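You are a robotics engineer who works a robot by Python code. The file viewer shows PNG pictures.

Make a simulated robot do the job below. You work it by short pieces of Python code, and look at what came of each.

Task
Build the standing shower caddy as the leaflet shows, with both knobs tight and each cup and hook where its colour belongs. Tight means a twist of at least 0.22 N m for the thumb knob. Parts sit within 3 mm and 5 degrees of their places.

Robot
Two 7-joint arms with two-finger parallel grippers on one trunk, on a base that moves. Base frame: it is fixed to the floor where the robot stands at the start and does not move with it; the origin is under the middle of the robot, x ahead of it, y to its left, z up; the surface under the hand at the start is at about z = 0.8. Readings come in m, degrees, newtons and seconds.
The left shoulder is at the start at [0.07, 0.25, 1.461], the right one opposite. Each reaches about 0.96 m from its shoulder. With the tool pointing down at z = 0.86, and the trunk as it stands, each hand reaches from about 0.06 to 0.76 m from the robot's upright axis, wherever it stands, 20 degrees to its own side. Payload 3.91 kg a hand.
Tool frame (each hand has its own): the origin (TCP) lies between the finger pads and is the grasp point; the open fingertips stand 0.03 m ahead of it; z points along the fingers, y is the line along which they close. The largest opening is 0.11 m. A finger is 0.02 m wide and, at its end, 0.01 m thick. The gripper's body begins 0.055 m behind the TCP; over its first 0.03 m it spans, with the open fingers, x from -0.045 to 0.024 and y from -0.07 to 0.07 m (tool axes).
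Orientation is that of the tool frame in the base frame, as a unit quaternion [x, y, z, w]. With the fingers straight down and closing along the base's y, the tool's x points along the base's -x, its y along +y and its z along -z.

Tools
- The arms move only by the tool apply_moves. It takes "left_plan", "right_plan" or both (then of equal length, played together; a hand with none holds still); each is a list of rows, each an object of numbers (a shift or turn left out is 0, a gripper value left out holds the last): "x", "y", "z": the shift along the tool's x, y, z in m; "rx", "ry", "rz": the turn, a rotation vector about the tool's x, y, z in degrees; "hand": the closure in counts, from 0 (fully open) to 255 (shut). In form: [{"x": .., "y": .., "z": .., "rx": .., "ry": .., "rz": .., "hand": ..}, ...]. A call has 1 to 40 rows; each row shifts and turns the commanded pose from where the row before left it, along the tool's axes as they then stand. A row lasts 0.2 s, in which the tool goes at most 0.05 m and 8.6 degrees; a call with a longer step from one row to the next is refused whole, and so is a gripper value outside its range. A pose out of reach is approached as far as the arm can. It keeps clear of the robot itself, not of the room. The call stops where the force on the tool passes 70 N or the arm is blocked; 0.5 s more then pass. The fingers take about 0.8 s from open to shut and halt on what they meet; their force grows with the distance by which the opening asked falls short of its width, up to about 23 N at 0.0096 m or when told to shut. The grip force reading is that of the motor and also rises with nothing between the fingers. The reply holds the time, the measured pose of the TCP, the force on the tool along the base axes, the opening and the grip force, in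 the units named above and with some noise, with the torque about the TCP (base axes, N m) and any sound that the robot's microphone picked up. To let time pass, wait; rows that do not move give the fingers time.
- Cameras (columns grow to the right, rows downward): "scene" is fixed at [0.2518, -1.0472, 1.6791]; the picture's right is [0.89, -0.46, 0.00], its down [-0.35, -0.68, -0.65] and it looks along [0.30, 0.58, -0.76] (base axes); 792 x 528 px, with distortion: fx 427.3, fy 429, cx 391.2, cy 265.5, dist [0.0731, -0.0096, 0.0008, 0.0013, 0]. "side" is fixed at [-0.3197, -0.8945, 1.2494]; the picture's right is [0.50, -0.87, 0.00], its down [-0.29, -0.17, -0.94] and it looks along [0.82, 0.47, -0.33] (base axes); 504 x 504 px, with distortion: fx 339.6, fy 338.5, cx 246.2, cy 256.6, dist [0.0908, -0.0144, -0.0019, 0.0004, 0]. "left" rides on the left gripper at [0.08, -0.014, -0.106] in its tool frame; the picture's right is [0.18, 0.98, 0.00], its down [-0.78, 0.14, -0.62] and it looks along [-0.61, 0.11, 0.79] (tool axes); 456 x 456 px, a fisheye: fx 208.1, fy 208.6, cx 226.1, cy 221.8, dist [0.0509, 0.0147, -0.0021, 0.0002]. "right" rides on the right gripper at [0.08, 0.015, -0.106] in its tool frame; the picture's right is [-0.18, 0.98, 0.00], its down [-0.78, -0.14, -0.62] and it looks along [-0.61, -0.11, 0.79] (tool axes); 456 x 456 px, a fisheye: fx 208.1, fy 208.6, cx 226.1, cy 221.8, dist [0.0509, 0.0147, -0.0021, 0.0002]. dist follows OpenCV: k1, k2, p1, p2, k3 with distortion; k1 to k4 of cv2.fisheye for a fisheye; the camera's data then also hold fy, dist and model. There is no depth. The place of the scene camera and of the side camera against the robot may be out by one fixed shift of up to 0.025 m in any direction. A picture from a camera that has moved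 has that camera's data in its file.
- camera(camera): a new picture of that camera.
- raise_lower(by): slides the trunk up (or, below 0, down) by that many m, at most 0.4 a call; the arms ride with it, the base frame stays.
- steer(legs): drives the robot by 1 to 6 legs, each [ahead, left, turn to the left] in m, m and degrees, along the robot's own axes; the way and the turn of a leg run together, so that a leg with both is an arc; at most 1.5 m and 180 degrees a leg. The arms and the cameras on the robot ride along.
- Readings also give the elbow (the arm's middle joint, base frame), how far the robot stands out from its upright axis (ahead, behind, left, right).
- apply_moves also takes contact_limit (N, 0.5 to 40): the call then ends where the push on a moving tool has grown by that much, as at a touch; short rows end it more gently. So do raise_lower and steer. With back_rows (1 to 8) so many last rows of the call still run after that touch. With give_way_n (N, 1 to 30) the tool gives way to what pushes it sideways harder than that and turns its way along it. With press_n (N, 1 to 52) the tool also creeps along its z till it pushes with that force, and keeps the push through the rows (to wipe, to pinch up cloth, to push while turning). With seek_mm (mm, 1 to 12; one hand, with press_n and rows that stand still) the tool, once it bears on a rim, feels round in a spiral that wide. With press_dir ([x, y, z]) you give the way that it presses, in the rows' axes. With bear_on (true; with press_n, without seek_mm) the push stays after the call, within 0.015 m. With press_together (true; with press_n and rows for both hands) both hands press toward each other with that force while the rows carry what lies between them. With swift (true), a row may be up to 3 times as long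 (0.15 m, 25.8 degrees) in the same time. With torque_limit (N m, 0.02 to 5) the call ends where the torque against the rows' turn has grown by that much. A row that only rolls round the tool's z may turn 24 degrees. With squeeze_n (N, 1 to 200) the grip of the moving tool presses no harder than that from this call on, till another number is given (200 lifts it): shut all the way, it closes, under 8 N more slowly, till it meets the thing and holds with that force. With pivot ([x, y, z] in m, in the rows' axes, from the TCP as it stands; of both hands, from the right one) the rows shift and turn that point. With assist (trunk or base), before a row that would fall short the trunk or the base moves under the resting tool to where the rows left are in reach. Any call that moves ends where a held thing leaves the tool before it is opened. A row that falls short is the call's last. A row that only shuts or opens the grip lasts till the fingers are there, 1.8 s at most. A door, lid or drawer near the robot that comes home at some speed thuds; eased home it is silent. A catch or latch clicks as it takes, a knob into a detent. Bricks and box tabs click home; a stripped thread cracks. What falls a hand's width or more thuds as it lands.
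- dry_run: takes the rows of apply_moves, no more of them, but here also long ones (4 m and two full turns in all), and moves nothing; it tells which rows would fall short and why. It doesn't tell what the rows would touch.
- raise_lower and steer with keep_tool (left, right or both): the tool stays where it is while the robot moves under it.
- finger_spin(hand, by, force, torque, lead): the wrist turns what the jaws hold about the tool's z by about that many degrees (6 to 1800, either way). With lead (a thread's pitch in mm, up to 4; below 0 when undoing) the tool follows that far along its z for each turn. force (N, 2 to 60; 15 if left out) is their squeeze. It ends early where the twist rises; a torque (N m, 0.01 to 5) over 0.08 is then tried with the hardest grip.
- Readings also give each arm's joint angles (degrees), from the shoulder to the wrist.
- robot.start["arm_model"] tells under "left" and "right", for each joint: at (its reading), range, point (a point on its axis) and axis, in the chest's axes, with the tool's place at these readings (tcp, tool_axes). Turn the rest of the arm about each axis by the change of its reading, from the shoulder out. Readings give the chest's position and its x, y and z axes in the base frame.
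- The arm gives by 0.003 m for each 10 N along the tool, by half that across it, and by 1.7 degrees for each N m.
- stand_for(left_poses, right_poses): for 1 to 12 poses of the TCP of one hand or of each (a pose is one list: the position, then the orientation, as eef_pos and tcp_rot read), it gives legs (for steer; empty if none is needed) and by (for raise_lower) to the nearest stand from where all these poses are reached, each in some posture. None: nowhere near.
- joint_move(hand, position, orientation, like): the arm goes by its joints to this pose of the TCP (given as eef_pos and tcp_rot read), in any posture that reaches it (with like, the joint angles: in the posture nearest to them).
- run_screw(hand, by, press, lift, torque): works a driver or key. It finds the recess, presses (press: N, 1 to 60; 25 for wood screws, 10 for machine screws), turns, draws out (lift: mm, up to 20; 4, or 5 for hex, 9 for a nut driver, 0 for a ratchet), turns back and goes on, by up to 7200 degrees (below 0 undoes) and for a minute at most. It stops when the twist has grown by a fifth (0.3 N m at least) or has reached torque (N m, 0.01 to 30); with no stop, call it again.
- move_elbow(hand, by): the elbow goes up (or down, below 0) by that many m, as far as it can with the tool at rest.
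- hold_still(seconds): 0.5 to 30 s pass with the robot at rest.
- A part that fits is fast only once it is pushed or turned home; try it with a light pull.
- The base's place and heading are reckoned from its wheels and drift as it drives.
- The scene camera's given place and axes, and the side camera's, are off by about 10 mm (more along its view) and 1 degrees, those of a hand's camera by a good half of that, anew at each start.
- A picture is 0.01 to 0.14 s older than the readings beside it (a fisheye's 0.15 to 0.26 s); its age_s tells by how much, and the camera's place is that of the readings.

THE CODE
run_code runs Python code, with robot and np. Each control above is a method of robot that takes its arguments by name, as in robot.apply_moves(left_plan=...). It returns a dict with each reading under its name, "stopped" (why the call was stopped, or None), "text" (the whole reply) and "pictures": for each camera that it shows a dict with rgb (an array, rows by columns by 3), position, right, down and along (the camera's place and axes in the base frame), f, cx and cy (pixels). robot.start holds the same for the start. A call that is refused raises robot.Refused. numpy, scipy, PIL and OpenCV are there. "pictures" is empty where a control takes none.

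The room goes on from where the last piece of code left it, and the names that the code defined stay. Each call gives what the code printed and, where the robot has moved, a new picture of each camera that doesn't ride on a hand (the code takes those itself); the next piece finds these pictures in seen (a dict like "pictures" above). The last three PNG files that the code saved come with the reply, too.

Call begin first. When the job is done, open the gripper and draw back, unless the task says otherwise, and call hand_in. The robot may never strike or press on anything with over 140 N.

Request:
begin()

```text
The code runs in /workdir/runs/start0.
t: 0.0
left_eef_pos: [0.3149, 0.1473, 1.0236]
left_tcp_rot: [0.0, 1.0, -0.001, 0.0]
left_wrist_force: [0.4, -1.7, -1.0]
left_ft_torque: [-0.08, 0.03, -0.03]
left_width: 0.1096
left_gripper_force: 0.0
left_joint angles: [-17.4, -7.3, -14.8, 130.4, -12.2, -114.5, 7.0]
left_elbow: [-0.03, 0.1928, 1.0752]
right_eef_pos: [0.4482, -0.2233, 1.0714]
right_tcp_rot: [0.0, 1.0, 0.001, 0.0]
right_wrist_force: [-0.4, -0.4, 0.1]
right_ft_torque: [-0.01, 0.0, -0.01]
right_width: 0.1098
right_gripper_force: 0.1
right_joint angles: [29.6, 43.9, -49.5, 119.0, -128.7, 100.6, -124.0]
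right_elbow: [0.2272, -0.5185, 1.2068]
trunk travel left (down, up): [-0.896, 0.044]
robot x, y, heading: [-0.0022, -0.0013, -0.3]
stands out: [0.503, 0.29, 0.315, 0.601]
chest position: [0.0036, -0.0022, 1.4606]
chest axes: [[1.0, 0.0, -0.0022], [0.0, 1.0, 0.0012], [0.0022, -0.0012, 1.0]]
at 0 s; pictures: scene, side
```

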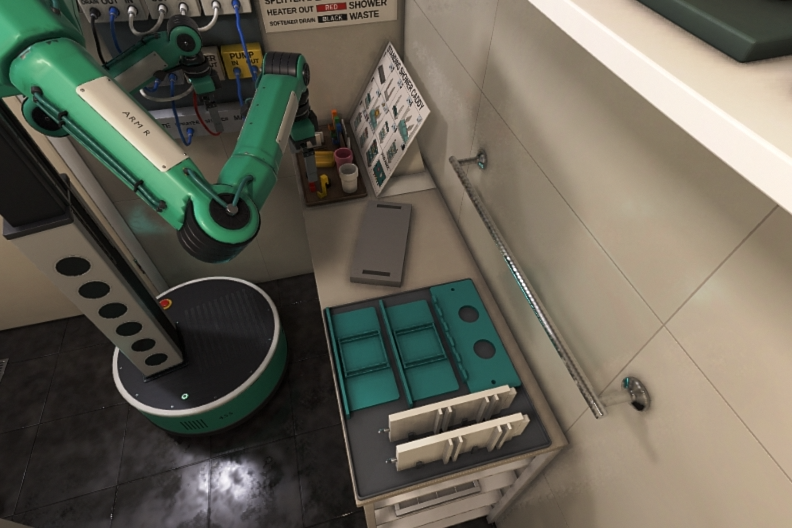

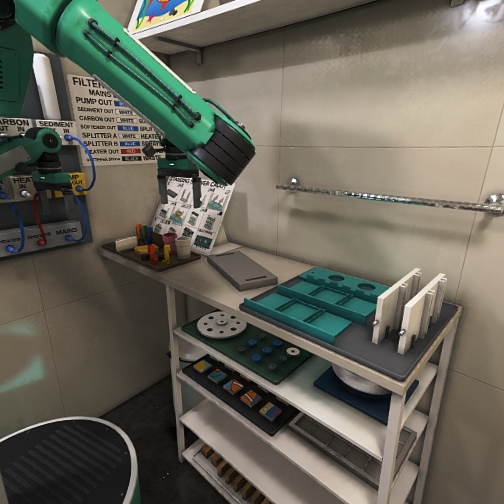

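```python
from PIL import Image
import cv2, json
print(robot.start.keys())
print(robot.start['arm_model'])
for c in ['left','right']:
    r=robot.camera(camera=c)
    p=r['pictures'][c]
    print({k:v for k,v in p.items() if k!='rgb'})
    Image.fromarray(p['rgb']).resize((912,912),Image.LANCZOS).save(f'{c}.png')
p=robot.start['pictures']['scene']
Image.fromarray(p['rgb']).crop((270,20,590,500)).resize((960,1440),Image.LANCZOS).save('sc.png')
```

```text
dict_keys(['stopped', 'text', 't', 'left_eef_pos', 'left_tcp_rot', 'left_wrist_force', 'left_ft_torque', 'left_width', 'left_gripper_force', 'left_joint angles', 'left_elbow', 'right_eef_pos', 'right_tcp_rot', 'right_wrist_force', 'right_ft_torque', 'right_width', 'right_gripper_force', 'right_joint angles', 'right_elbow', 'trunk travel left (down, up)', 'robot x, y, heading', 'stands out', 'chest position', 'chest axes', 'pictures', 'arm_model'])
{'left': {'at': [-17.43, -7.26, -14.8, 130.36, -12.23, -114.54, 7.03], 'range': [[-66.0, 170.0], [-23.0, 147.0], [-147.0, 147.0], [2.0, 144.0], [-164.0, 164.0], [-115.0, 115.0], [-172.0, 172.0]], 'point': [[0.0668, 0.1761, 0.0003], [0.0668, 0.2517, 0.0002], [0.0314, 0.2364, -0.1134], [-0.0325, 0.1956, -0.3837], [0.0818, 0.1773, -0.352], [0.3087, 0.1494, -0.2469], [0.3088, 0.1493, -0.3019]], 'axis': [[0.0, -1.0, 0.0012], [0.9547, -0.0003, -0.2974], [0.295, 0.1274, 0.947], [-0.2076, -0.9588, 0.1937], [-0.9018, 0.1109, -0.4178], [-0.1226, -0.9925, 0.0013], [-0.0025, 0.0016, 1.0]], 'slides': [False, False, False, False, False, False, False], 'tcp': [0.3092, 0.1491, -0.4369], 'tool_axes': [[-1.0, 0.0002, -0.0025], [0.0002, 1.0, -0.0016], [0.0025, -0.0016, -1.0]]}, 'right': {'at': [29.62, 43.9, -49.47, 118.99, -128.74, 100.56, -123.99], 'range': [[-66.0, 170.0], [-23.0, 147.0], [-147.0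, 147.0], [2.0, 144.0], [-164.0, 164.0], [-115.0, 115.0], [-172.0, 172.0]], 'point': [[0.0668, -0.1727, 0.0007], [0.0668, -0.2483, 0.0008], [0.1097, -0.3316, -0.0742], [0.2263, -0.515, -0.2519], [0.3056, -0.4253, -0.2423], [0.4437, -0.2202, -0.196], [0.4439, -0.2202, -0.251]], 'axis': [[0.0, -1.0, 0.0012], [-0.8683, -0.0006, -0.4961], [0.3575, -0.6941, -0.6249], [0.4364, -0.4674, 0.7688], [0.5489, 0.8153, 0.1841], [-0.8292, 0.559, -0.0034], [0.0033, -0.0012, -1.0]], 'slides': [False, False, False, False, False, False, False], 'tcp': [0.4443, -0.2204, -0.386], 'tool_axes': [[-1.0, 0.0, -0.0033], [0.0, 1.0, -0.0012], [0.0033, -0.0012, -1.0]]}}
{'position': array([0.2344, 0.1321, 1.127 ]), 'right': array([-1.78e-01,  9.84e-01,  9.00e-04]), 'down': array([0.7772, 0.1402, 0.6134]), 'along': array([ 0.6035,  0.1098, -0.7898]), 'f': 208.1, 'cx': 226.1, 'cy': 221.8, 'fy': 208.6, 'dist': array([ 0.0509,  0.0147, -0.0021,  0.0002]), 'model': 'fisheye', 'age_s': 0.222}
{'position': array([ 0.3693, -0.2093,  1.1768]), 'right': array([1.784e-01, 9.840e-01, 3.000e-04]), 'down': array([ 0.7766, -0.141 ,  0.614 ]), 'along': array([ 0.6042, -0.1093, -0.7893]), 'f': 208.1, 'cx': 226.1, 'cy': 221.8, 'fy': 208.6, 'dist': array([ 0.0509,  0.0147, -0.0021,  0.0002]), 'model': 'fisheye', 'age_s': 0.215}
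at 0 s; pictures: left.png, right.png, sc.png
```

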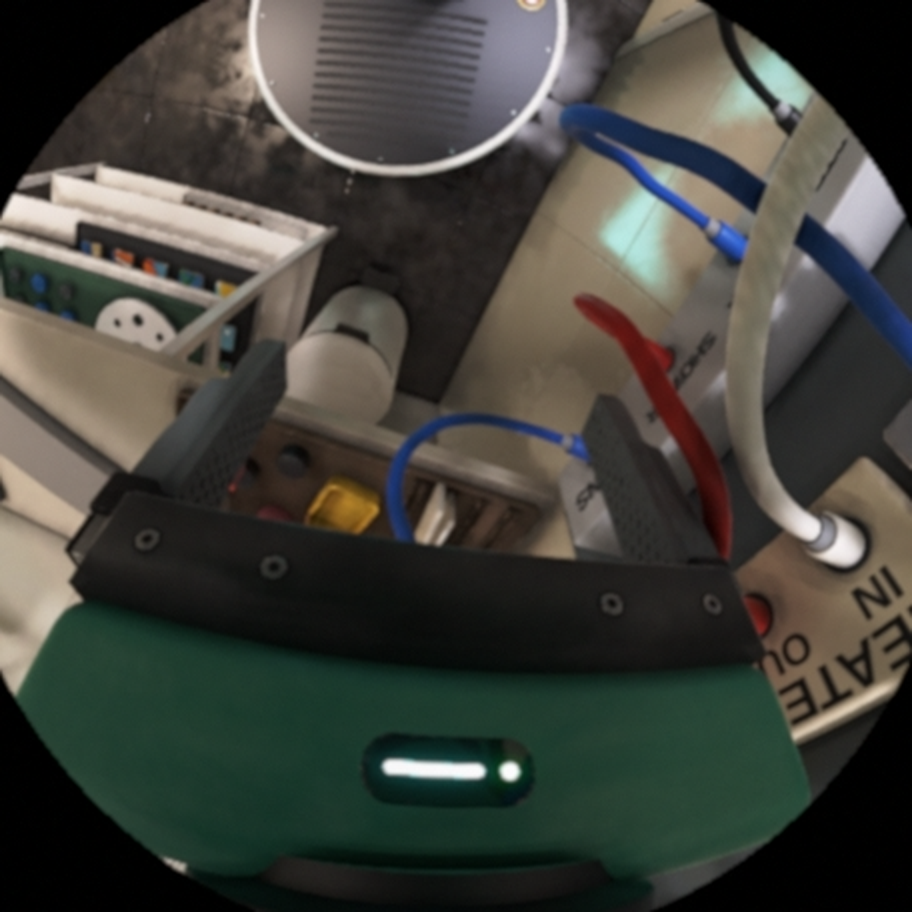

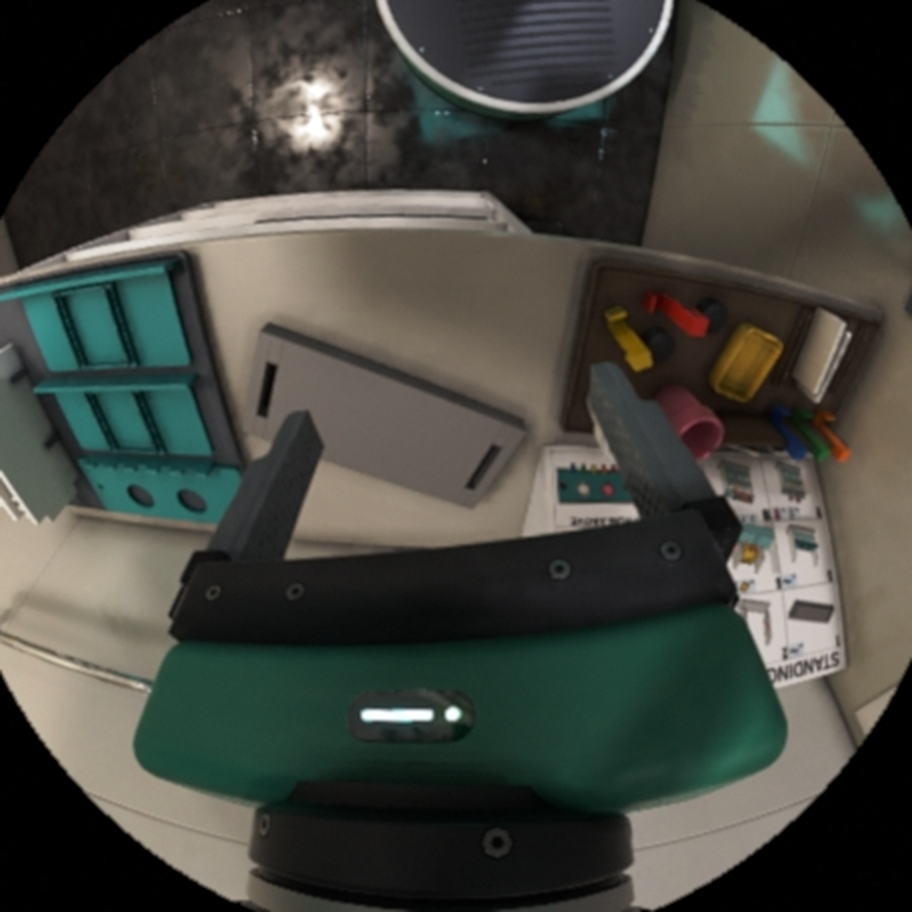

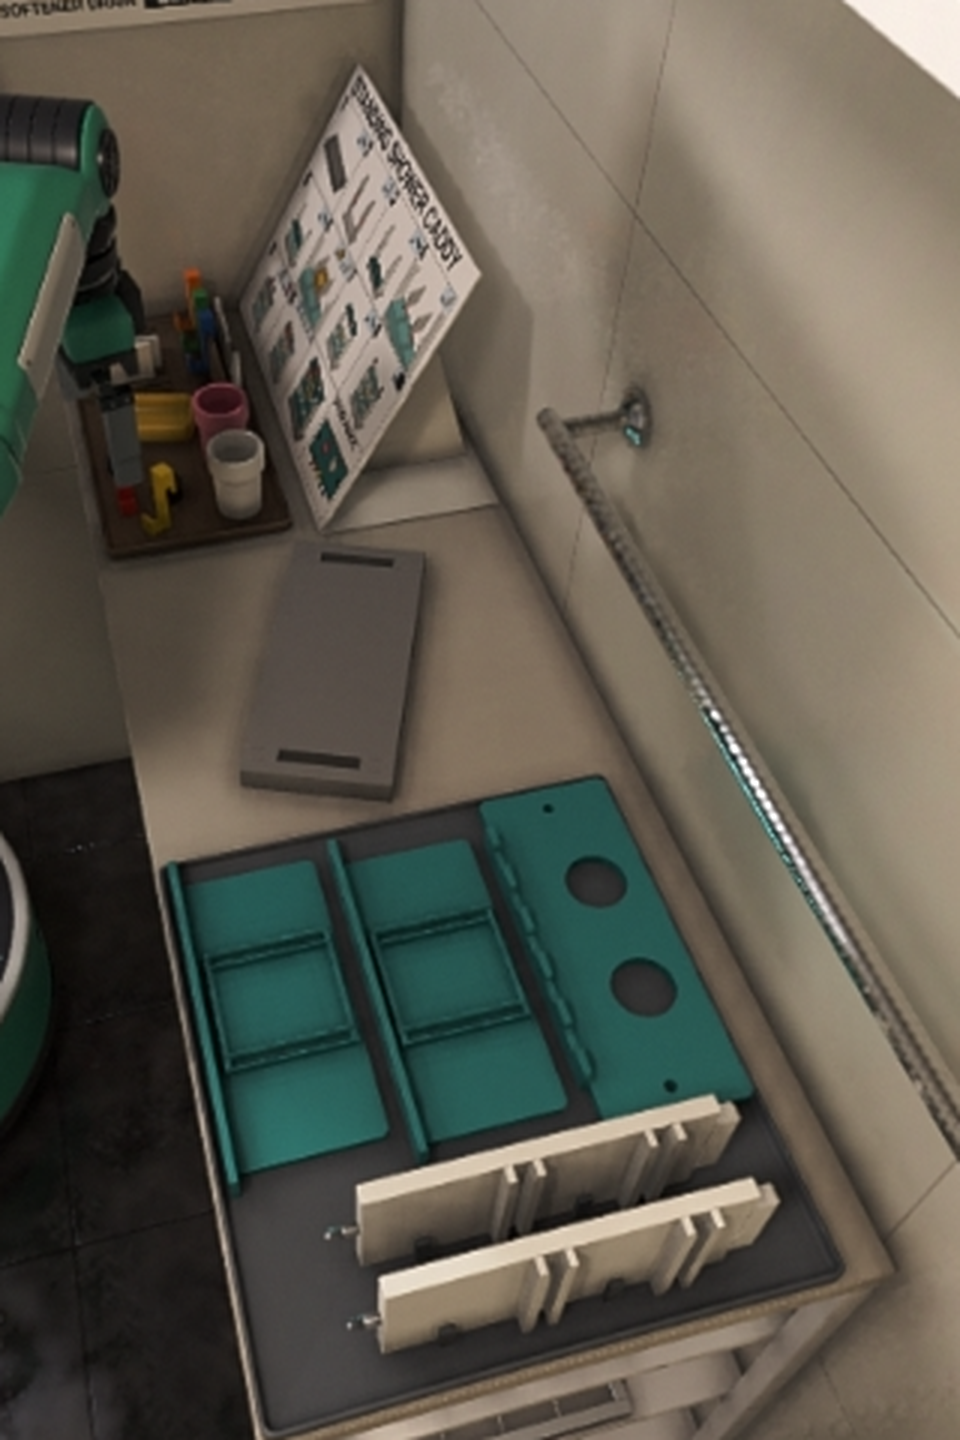

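```python
lib = r'''
import numpy as np, cv2, time
from PIL import Image, ImageDraw
from scipy.spatial.transform import Rotation as Rot
np.set_printoptions(precision=4, suppress=True, linewidth=150)
def camR(p): return np.array([p['right'],p['down'],p['along']]).T
def K(p): return np.array([[p['f'],0,p['cx']],[0,p.get('fy',p['f']),p['cy']],[0,0,1.]])
def ray(p,uv):
    uv=np.array(uv,float).reshape(-1,1,2)
    if p.get('model')=='fisheye':
        x=(uv[:,0,0]-p['cx'])/p['f']; y=(uv[:,0,1]-p['cy'])/p['fy']
        td=np.hypot(x,y); th=td.copy(); k=p['dist']
        for _ in range(20):
            t2=th*th
            f=th*(1+k[0]*t2+k[1]*t2**2+k[2]*t2**3+k[3]*t2**4)-td
            df=1+3*k[0]*t2+5*k[1]*t2**2+7*k[2]*t2**3+9*k[3]*t2**4
            th-=f/df
        s=np.sin(th)/np.maximum(td,1e-9)
        d=np.stack([x*s,y*s,np.cos(th)],1)
    else:
        n=cv2.undistortPoints(uv,K(p),np.array(p['dist'],float)).reshape(-1,2)
        d=np.c_[n,np.ones(len(n))]; d/=np.linalg.norm(d,axis=1)[:,None]
    return d@camR(p).T
def proj(p,P):
    P=np.array(P,float).reshape(-1,3)
    c=(P-p['position'])@np.linalg.inv(camR(p)).T
    if p.get('model')=='fisheye':
        r=np.hypot(c[:,0],c[:,1]); th=np.arctan2(r,c[:,2]); k=p['dist']; t2=th*th
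        td=th*(1+k[0]*t2+k[1]*t2**2+k[2]*t2**3+k[3]*t2**4)
        s=td/np.maximum(r,1e-12)
        return np.stack([p['cx']+p['f']*c[:,0]*s,p['cy']+p['fy']*c[:,1]*s],1)
    uv,_=cv2.projectPoints(c.reshape(-1,1,3),np.zeros(3),np.zeros(3),K(p),np.array(p['dist'],float))
    return uv.reshape(-1,2)
def onz(p,uv,z):
    d=ray(p,uv); t=(z-p['position'][2])/d[:,2]
    return p['position']+d*t[:,None]
def onplane(p,uv,P0,n):
    d=ray(p,uv); n=np.array(n,float); t=((np.array(P0)-p['position'])@n)/(d@n)
    return p['position']+d*t[:,None]
def tri(obs):
    A=np.zeros((3,3)); b=np.zeros(3)
    for p,uv in obs:
        d=ray(p,uv)[0]; M=np.eye(3)-np.outer(d,d); A+=M; b+=M@p['position']
    X=np.linalg.solve(A,b)
    return X,[np.round(proj(p,X)[0]-np.array(uv),1) for p,uv in obs]
def warp(p,origin,ex,ey,w,h,res):
    # picture of a plane: pixel (i,j) = origin+ex*i*res+ey*j*res
    ii,jj=np.meshgrid(np.arange(w),np.arange(h))
    P=np.array(origin)+ii[...,None]*res*np.array(ex)+jj[...,None]*res*np.array(ey)
    uv=proj(p,P.reshape(-1,3)).reshape(h,w,2).astype(np.float32)
    return cv2.remap(p['rgb'],uv[...,0],uv[...,1],cv2.INTER_CUBIC)
def persp(p,target,fov=50,size=900,up=(0,0,1)):
    # virtual pinhole camera looking at target
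    a=np.array(target,float)-p['position']; a/=np.linalg.norm(a)
    r=np.cross(a,up); r/=np.linalg.norm(r); d=np.cross(a,r)
    f=size/2/np.tan(np.radians(fov/2))
    q=dict(position=np.array(p['position']),right=r,down=d,along=a,f=f,fy=f,cx=(size-1)/2,cy=(size-1)/2,dist=np.zeros(5),model='pin')
    ii,jj=np.meshgrid(np.arange(size),np.arange(size))
    D=a+((ii-q['cx'])/f)[...,None]*r+((jj-q['cy'])/f)[...,None]*d
    uv=proj(p,p['position']+D.reshape(-1,3)).reshape(size,size,2).astype(np.float32)
    q['rgb']=cv2.remap(p['rgb'],uv[...,0],uv[...,1],cv2.INTER_CUBIC)
    return q
def save(im,name):
    if isinstance(im,dict): im=im['rgb']
    Image.fromarray(np.ascontiguousarray(im)).save(name)
def crop(p,box,s,name,grid=0):
    im=Image.fromarray(p['rgb']).crop(box); im=im.resize((im.width*s,im.height*s),Image.BICUBIC); im.save(name)
'''
open('lib.py','w').write(lib); exec(lib)
sc=robot.start['pictures']['scene']; sd=robot.start['pictures']['side']
for n,uv in dict(tblFL=(303,210),tblFR=(359,503),tblBR=(566,443),base1=(350,283),base2=(400,286),base3=(411,206),base4=(367,202),leafL=(350,125),leafR=(377,196),tray1=(306,206),tray2=(367,196),mat1=(324,309),mat2=(472,279),mat3=(550,445),mat4=(360,497)).items():
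    print(n,onz(sc,uv,0.8))
print(tri([(sc,(430,111)),(sd,(236,181))]))
print(tri([(sc,(377,196)),(sd,(211,253))]))
print(tri([(sc,(450,158)),(sd,(277,186))]))
print(tri([(sc,(566,443)),(sd,(462,307))]))
```

```text
tblFL [[ 0.46   -0.0638  0.8   ]]
tblFR [[ 0.2856 -0.8543  0.8   ]]
tblBR [[ 0.6911 -0.9442  0.8   ]]
base1 [[ 0.4731 -0.3854  0.8   ]]
base2 [[ 0.5844 -0.4541  0.8   ]]
base3 [[ 0.7594 -0.1979  0.8   ]]
base4 [[ 0.6477 -0.1194  0.8   ]]
leafL [[0.7738 0.2949 0.8   ]]
leafR [[ 0.6875 -0.1084  0.8   ]]
tray1 [[ 0.4743 -0.0509  0.8   ]]
tray2 [[ 0.6597 -0.0941  0.8   ]]
mat1 [[ 0.3829 -0.4306  0.8   ]]
mat2 [[ 0.7631 -0.5204  0.8   ]]
mat3 [[ 0.6608 -0.9334  0.8   ]]
mat4 [[ 0.2911 -0.8466  0.8   ]]
(array([ 0.805 , -0.1994,  1.0938]), [array([1.2, 2.1]), array([-1.1, -1.1])])
(array([ 0.6658, -0.1671,  0.8419]), [array([1.8, 2.9]), array([-1.9, -1.7])])
(array([ 0.7409, -0.3981,  1.0973]), [array([2. , 3.3]), array([-1.9, -1.7])])
(array([ 0.6767, -0.9609,  0.8214]), [array([3.9, 8. ]), array([-6.2, -2.6])])
at 0 s; pictures: none, as the robot has not moved
```

```python
lib2 = r'''
S={}
def upd(r):
    for k,v in r.items():
        if k not in('pictures','text'): S[k]=v
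    return r
def pose(h): return np.array(S[h+'_eef_pos']), Rot.from_quat(S[h+'_tcp_rot'])
def cam(c):
    r=robot.camera(camera=c); upd(r); p=r['pictures'][c]
    if c in('left','right') and c+'_eef_pos' in S:
        p['tp']=np.array(S[c+'_eef_pos']); p['tq']=np.array(S[c+'_tcp_rot'])
    return p
def Rzx(z,x):
    z=np.array(z,float); z/=np.linalg.norm(z); x=np.array(x,float); x=x-z*(x@z); x/=np.linalg.norm(x)
    return Rot.from_matrix(np.array([x,np.cross(z,x),z]).T)
def rows_between(p0,R0,p1,R1,step=0.04,ang=7.5,n=None):
    p0=np.array(p0,float); p1=np.array(p1,float)
    rv=(R0.inv()*R1).as_rotvec()
    if n is None: n=max(1,int(np.ceil(max(np.linalg.norm(p1-p0)/step,np.degrees(np.linalg.norm(rv))/ang))))
    rows=[]
    for i in range(n):
        Ri=R0*Rot.from_rotvec(rv*i/n)
        d=Ri.inv().apply((p1-p0)/n); w=np.degrees(rv/n)
        rows.append(dict(x=float(d[0]),y=float(d[1]),z=float(d[2]),rx=float(w[0]),ry=float(w[1]),rz=float(w[2])))
    return rows
def path_rows(h,wps,step=0.04,ang=7.5,start=None):
    p,R=start if start is not None else pose(h); rows=[]
    for w in wps:
        p1=p if w[0] is None else np.array(w[0],float); R1=R if w[1] is None else w[1]
        rows+=rows_between(p,R,p1,R1,step,ang); p,R=p1,R1
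    return rows,p,R
def brief(h,r=None):
    p,R=pose(h)
    print(h,'t',S.get('t'),'pos',p,'z',R.apply([0,0,1]).round(3),'x',R.apply([1,0,0]).round(3),'F',S[h+'_wrist_force'],'T',S[h+'_ft_torque'],'w',S[h+'_width'],'gf',S[h+'_gripper_force'],'stopped',S.get('stopped'))
def run(h,rows,**kw):
    r=None
    for i in range(0,len(rows),40):
        r=upd(robot.apply_moves(**{h+'_plan':rows[i:i+40]},**kw))
        if r['stopped']: print('STOPPED:',r['stopped']); break
    return r
def go(h,wps,step=0.04,ang=7.5,fix=1,quiet=False,**kw):
    rows,p1,R1=path_rows(h,wps,step,ang)
    r=run(h,rows,**kw)
    for i in range(fix):
        if r['stopped']: break
        p,R=pose(h); e=np.linalg.norm(p-p1); a=np.degrees((R.inv()*R1).magnitude())
        if e>0.01 or a>3: print('OFF by',e,a); break
        if e>0.0012 or a>0.5: r=run(h,rows_between(p,R,p1,R1),**kw)
    if not quiet: brief(h)
    return r
def dry(h,wps,step=0.04,ang=7.5):
    rows,_,_=path_rows(h,wps,0.3,45)
    r=robot.dry_run(**{h+'_plan':rows}); print(r['text']); return r
def grip(h,c,**kw):
    r=run(h,[dict(hand=c)],**kw); return r
def w2c(w): return int(round(255*(1-w/0.11)))
'''
open('lib2.py','w').write(lib2); exec(lib2)
upd(robot.start)
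r=robot.camera(camera='right'); print(r.keys()); print(r['text'])
R0=r['pictures']['right']
print(tri([(sc,(377,196)),(sd,(211,253)),(R0,(274,223))]))
print(tri([(sc,(390,42)),(R0,(423,334))]))
print(tri([(sc,(430,111)),(sd,(236,181))]))
print(tri([(sc,(350,120)),(R0,(407,225))]))
for n,a,b in [('b1',(351,277),(134,162)),('b2',(400,282),(123,214)),('b3',(411,204),(236,253)),('b4',(368,200),(263,214))]:
    print(n,tri([(sc,a),(R0,b)]))
```

```text
dict_keys(['stopped', 'text', 'taken', 'pictures'])
taken
(array([ 0.6652, -0.1605,  0.8352]), [array([0.7, 3.3]), array([-3.4, -0.3]), array([-1.3,  4.9])])
(array([0.9105, 0.2253, 1.0773]), [array([1.4, 3.4]), array([3.3, 1.9])])
(array([ 0.805 , -0.1994,  1.0938]), [array([1.2, 2.1]), array([-1.1, -1.1])])
(array([0.758 , 0.2556, 0.8259]), [array([-0.1,  5. ]), array([4.1, 4.1])])
b1 (array([ 0.4699, -0.3969,  0.8358]), [array([-1.4,  0.9]), array([0.6, 2.1])])
b2 (array([ 0.5719, -0.4706,  0.8386]), [array([-1.,  1.]), array([0.6, 1.6])])
b3 (array([ 0.7254, -0.2466,  0.8491]), [array([-1.5,  2.9]), array([1.6, 3.6])])
b4 (array([ 0.6203, -0.1783,  0.8548]), [array([-1.7,  2.5]), array([1.6, 4.1])])
at 0 s; pictures: none, as the robot has not moved
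```

```python
def cam(c):
    r=robot.camera(camera=c); p=r['pictures'][c]
    if c in('left','right'):
        p['tp']=np.array(S[c+'_eef_pos']); p['tq']=np.array(S[c+'_tcp_rot'])
    return p
CAMOFF={'right':np.array([0.08,0.015,-0.106]),'left':np.array([0.08,-0.014,-0.106])}
Lc=np.array([0.785,0.03,0.957]); Lx=np.array([-0.215,-0.977,0]); Lup=np.array([0.977*0.5,-0.215*0.5,0.866]); Ln=np.cross(Lx,Lup)
print(Ln)
Rl=Rzx(-Ln+np.array([0,0,-0.3]),[0,0,-1])
campos=Lc+Ln*0.27+Lx*0.05
tp=campos-Rl.apply(CAMOFF['right'])
print(tp)
dry('right',[([0.48,-0.15,1.15],None),(tp,Rl)])
```

```text
[-0.8461  0.1862  0.5004]
[ 0.6716 -0.0116  1.0789]
every row is in reach
at 0 s; pictures: scene, side
```

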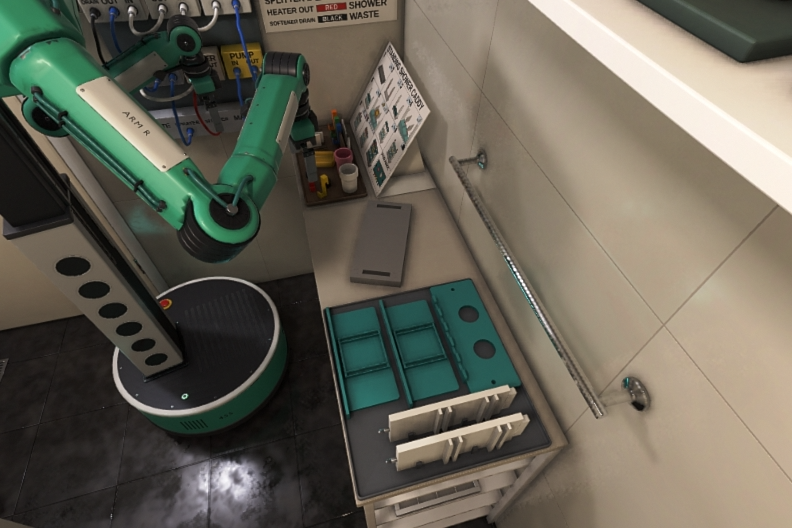

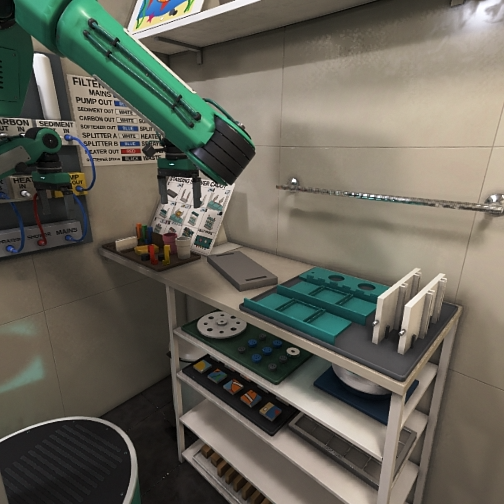

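```python
go('right',[([0.48,-0.15,1.15],None),(tp,Rl)])
p=cam('right'); L0=p
save(Image.fromarray(p['rgb']).rotate(180).resize((912,912),Image.BICUBIC).__array__(),'a.png')
save(warp(p,Lc-Lx*0.24+Lup*0.18,Lx,-Lup,1440,1080,1/3000),'b.png')
print(S['right_joint angles'])
```

```text
right t 4.0 pos [ 0.6691 -0.012   1.0785] z [ 0.716 -0.158 -0.68 ] x [-0.663  0.148 -0.734] F [-0.2, -1.3, 0.8] T [0.04, -0.03, 0.02] w 0.1098 gf 0.0 stopped None
Traceback (most recent call last):
  File "code5", line 4, in <module>
    save(Image.fromarray(p['rgb']).rotate(180).resize((912,912),Image.BICUBIC).__array__(),'a.png')
         ^^^^^^^^^^^^^^^^^^^^^^^^^^^^^^^^^^^^^^^^^^^^^^^^^^^^^^^^^^^^^^^^^^^^^^^^^^^^^^^
AttributeError: 'Image' object has no attribute '__array__'
at 4 s; pictures: scene, side
```

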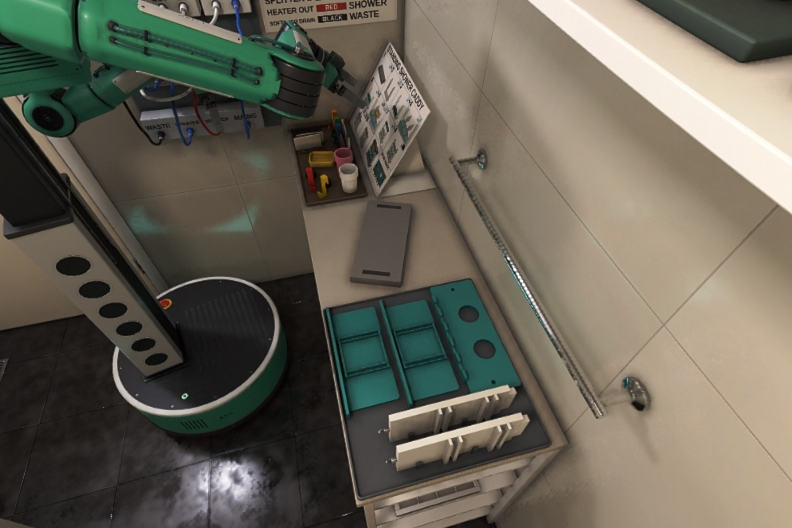

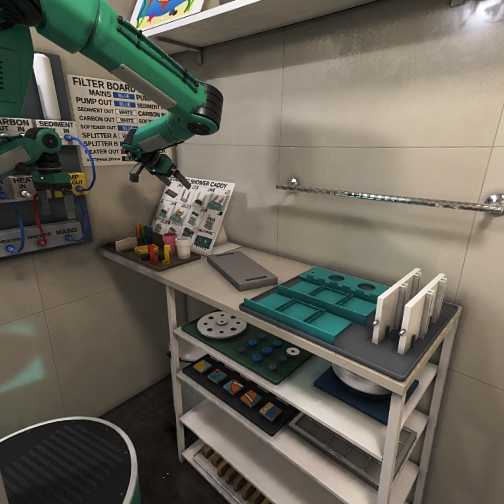

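```python
def save(im,name):
    if isinstance(im,dict): im=im['rgb']
    if isinstance(im,np.ndarray): im=Image.fromarray(np.ascontiguousarray(im))
    im.save(name)
def raw(p,name,s=2,rot=False):
    im=Image.fromarray(p['rgb'])
    if rot: im=im.rotate(180)
    im.resize((im.width*s,im.height*s),Image.BICUBIC).save(name)
raw(p,'a.png',2,True)
save(warp(p,Lc-Lx*0.24+Lup*0.18,Lx,-Lup,1440,1080,1/3000),'b.png')
print(S['right_joint angles'])
```

```text
[65.5, 14.0, -95.6, 86.6, -161.7, 80.7, -81.7]
at 4 s; pictures: a.png, b.png
```

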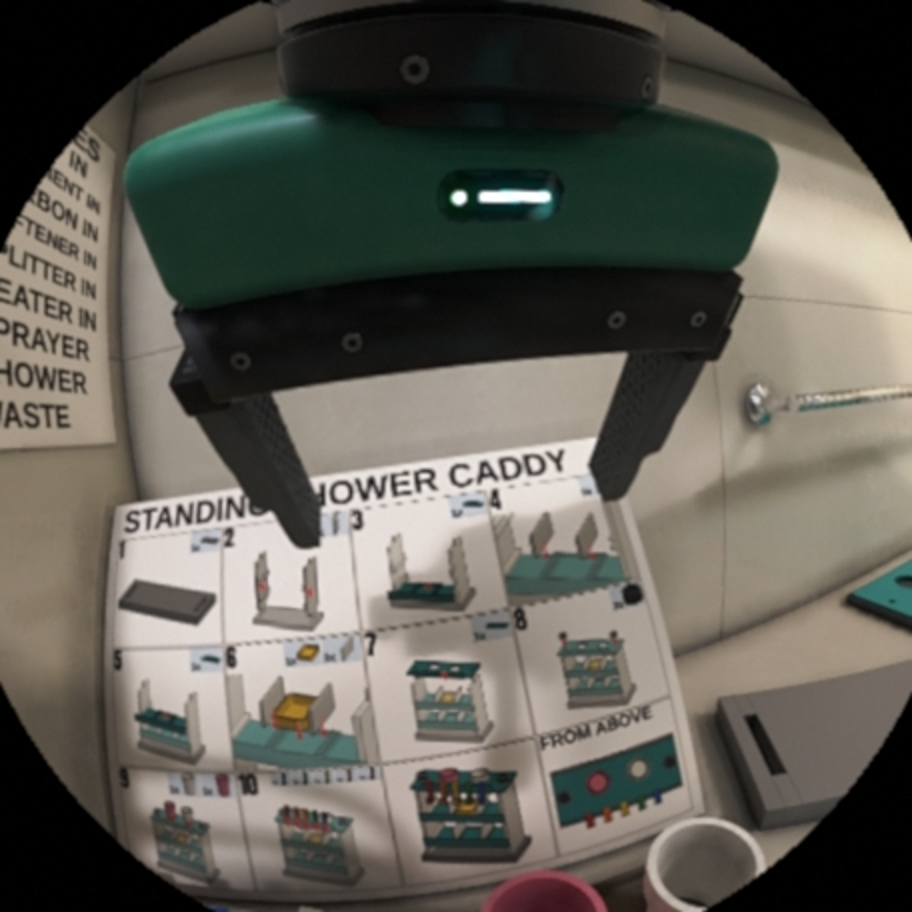

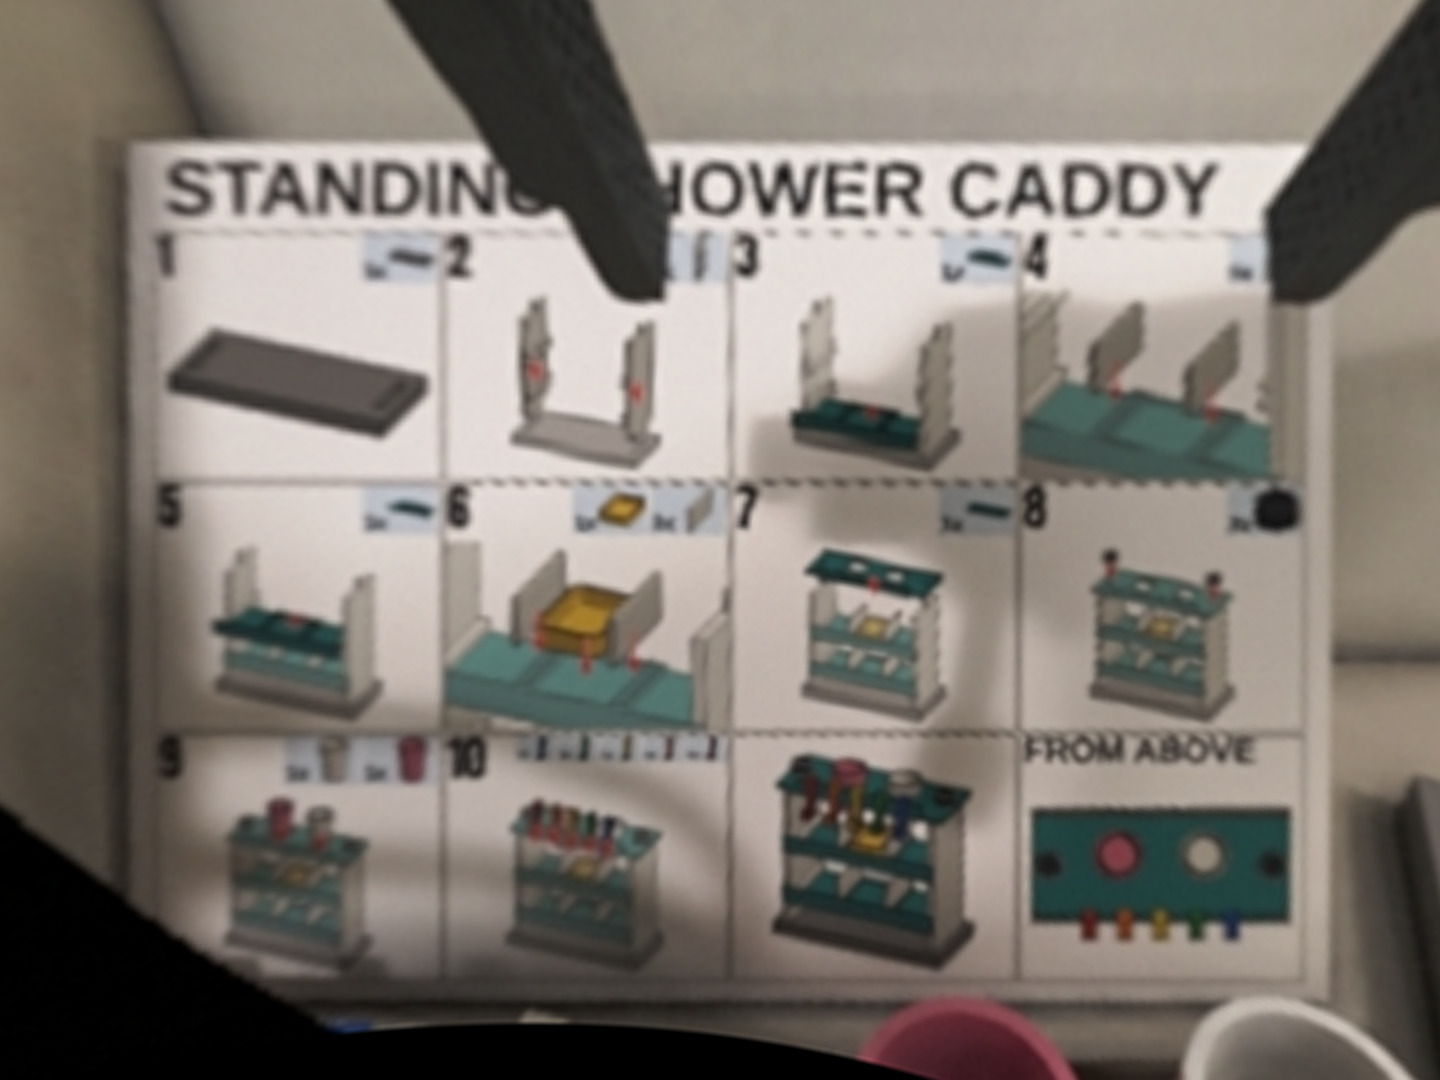

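```python
tp0,_=pose('right')
go('right',[(tp0+Lx*0.08+Lup*0.03,Rl)])
L1=cam('right')
w0=warp(L0,Lc-Lx*0.24+Lup*0.18,Lx,-Lup,1440,1080,1/3000)
w1=warp(L1,Lc-Lx*0.24+Lup*0.18,Lx,-Lup,1440,1080,1/3000)
save(w1,'b.png')
def w2uv(p,ij): return proj(p,Lc-Lx*0.24+Lup*0.18+Lx*ij[0]/3000-Lup*ij[1]/3000)[0]
g0=cv2.cvtColor(w0,cv2.COLOR_RGB2GRAY); g1=cv2.cvtColor(w1,cv2.COLOR_RGB2GRAY)
pts=[]
for ij in [(300,380),(870,400),(1150,380),(870,620),(590,620),(1160,630),(870,850),(1160,860),(900,190)]:
    t=g0[ij[1]-70:ij[1]+70,ij[0]-90:ij[0]+90]
    m=cv2.matchTemplate(g1,t,cv2.TM_CCOEFF_NORMED); _,v,_,l=cv2.minMaxLoc(m)
    ij1=(l[0]+90,l[1]+70)
    X,e=tri([(L0,w2uv(L0,ij)),(L1,w2uv(L1,ij1))]); print(ij,ij1,round(v,2),X,(X-Lc)@Ln,e)
```

```text
right t 5.8 pos [ 0.6671 -0.0959  1.105 ] z [ 0.718 -0.155 -0.678] x [-0.662  0.147 -0.735] F [-0.2, 0.3, 0.1] T [0.01, 0.0, -0.01] w 0.1098 gf 0.1 stopped None
(300, 380) (308, 378) 1.0 [0.8534 0.1668 0.9993] -0.011205833594979344 [array([ 0.1, -0.2]), array([-0.1,  0.2])]
(870, 400) (878, 398) 0.94 [ 0.8063 -0.0257  0.9938] -0.009948050773331347 [array([ 0.1, -0.2]), array([-0.1,  0.2])]
(1150, 380) (1159, 378) 0.96 [ 0.7895 -0.1214  0.9995] -0.010769866686000799 [array([ 0. , -0.2]), array([-0. ,  0.2])]
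(870, 620) (879, 619) 0.96 [ 0.7696 -0.0177  0.9273] -0.010673804795384427 [array([-0. , -0.3]), array([0. , 0.3])]
(590, 620) (598, 618) 0.99 [0.7905 0.0772 0.9275] -0.010621016272577473 [array([ 0.1, -0.2]), array([-0.1,  0.2])]
(1160, 630) (1170, 628) 0.97 [ 0.7471 -0.116   0.9238] -0.011710589149574046 [array([-0. , -0.2]), array([0. , 0.2])]
(870, 850) (879, 849) 0.95 [ 0.7309 -0.0091  0.8581] -0.010982674521335035 [array([-0. , -0.3]), array([-0. ,  0.3])]
(1160, 860) (1170, 859) 1.0 [ 0.7077 -0.1073  0.8547] -0.011395843837020756 [array([-0.1, -0.3]), array([0.1, 0.3])]
(900, 190) (909, 188) 0.6 [ 0.8406 -0.0439  1.0564] -0.01106170319958915 [array([ 0. , -0.2]), array([-0. ,  0.2])]
at 6 s; pictures: scene, side, b.png
```

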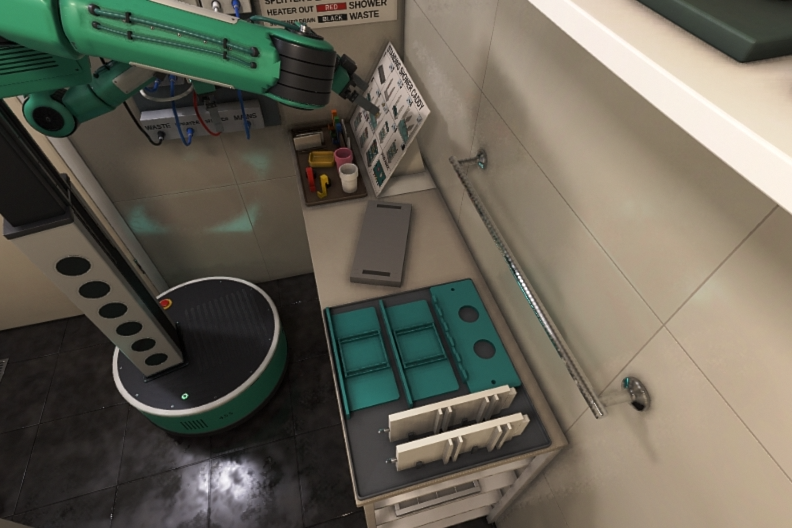

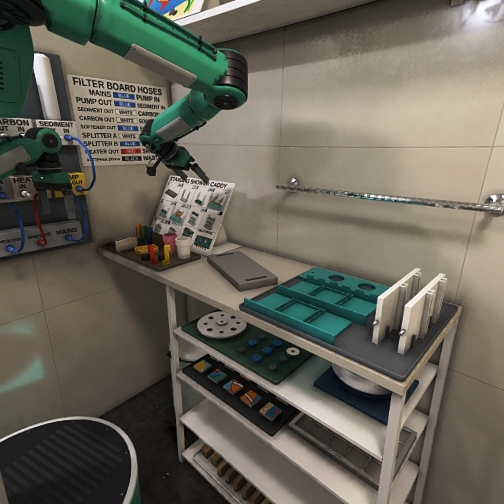

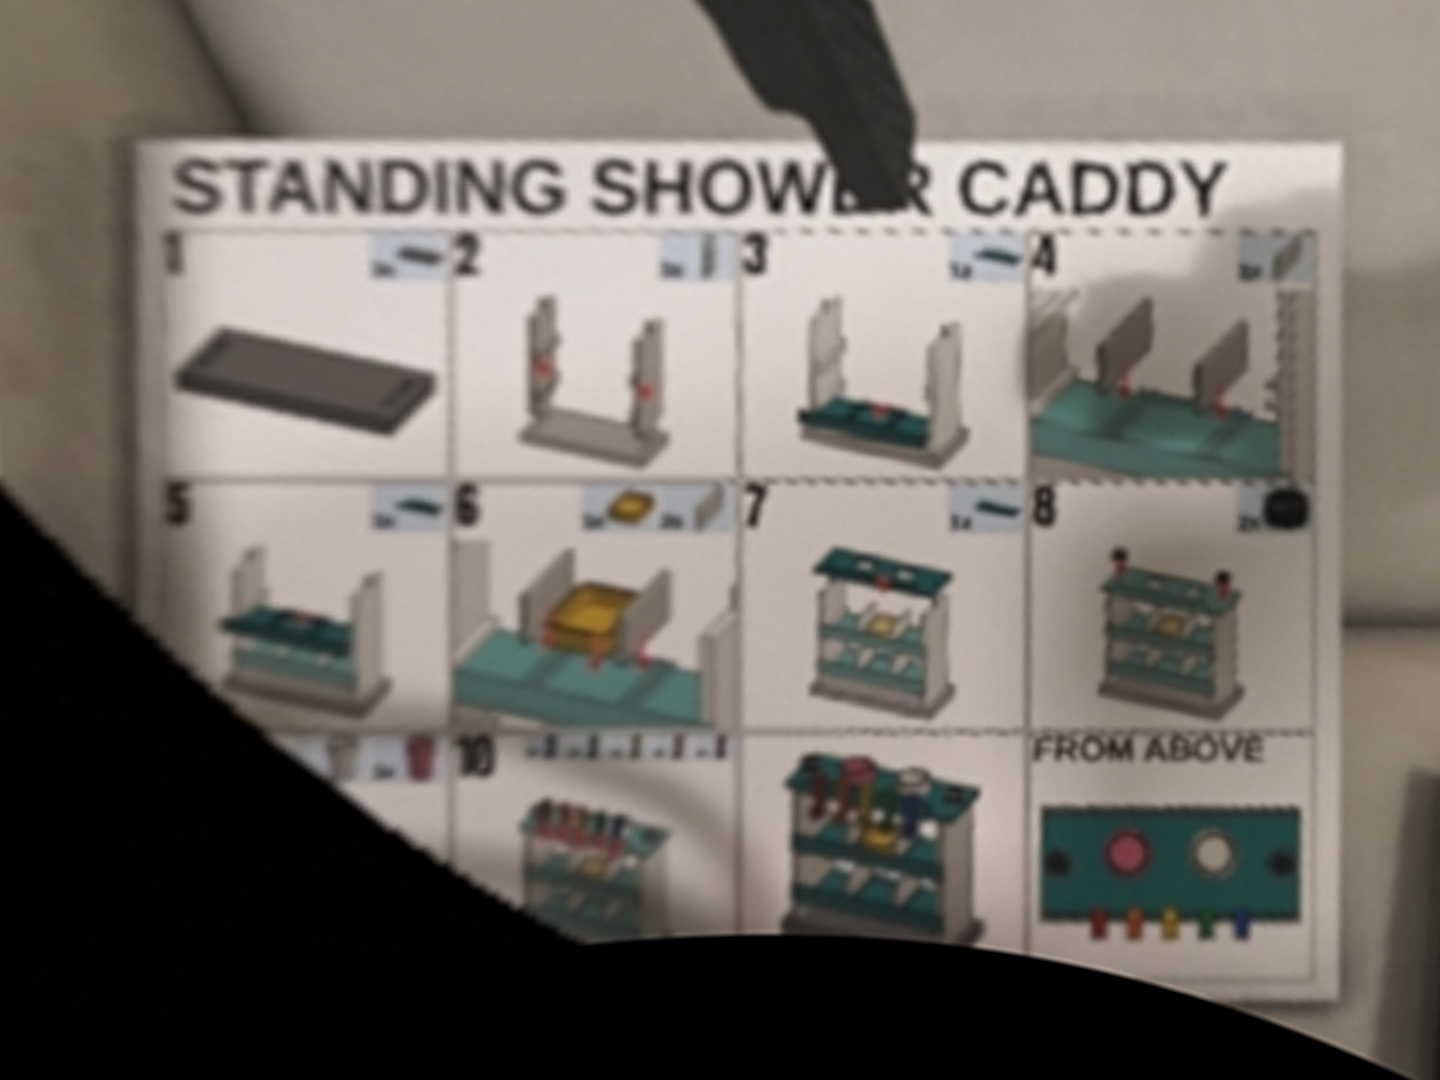

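```python
Lc2=Lc-Ln*0.011
Rl2=Rzx(-Ln,[0,0,-1])
def leafview(u,v,d=0.17):
    c=Lc2+Lx*u+Lup*v
    go('right',[(c+Ln*d-Rl2.apply(CAMOFF['right']),Rl2)],quiet=False)
    ims=[cam('right') for _ in range(3)]
    ws=[warp(p,c-Lx*0.12+Lup*0.1,Lx,-Lup,1200,1000,1/5000).astype(float) for p in ims]
    return np.mean(ws,0).astype(np.uint8)
save(leafview(0.08,0.04),'a.png')
save(leafview(-0.04,0.04),'b.png')
print(S['right_joint angles'],S['right_elbow'])
```

```text
right t 7.3 pos [ 0.7783 -0.0656  1.0874] z [ 0.845 -0.189 -0.5  ] x [-0.488  0.109 -0.866] F [1.1, -0.5, 0.4] T [-0.01, -0.02, 0.02] w 0.1098 gf 0.1 stopped None
right t 9.2 pos [0.8053 0.0519 1.0868] z [ 0.845 -0.188 -0.5  ] x [-0.488  0.107 -0.866] F [0.6, 0.5, 0.2] T [0.03, 0.03, 0.01] w 0.1098 gf 0.0 stopped None
[75.3, -7.7, -116.4, 47.9, -154.3, 60.6, -73.0] [0.446, -0.1778, 1.3581]
at 9 s; pictures: scene, side, a.png, b.png
```

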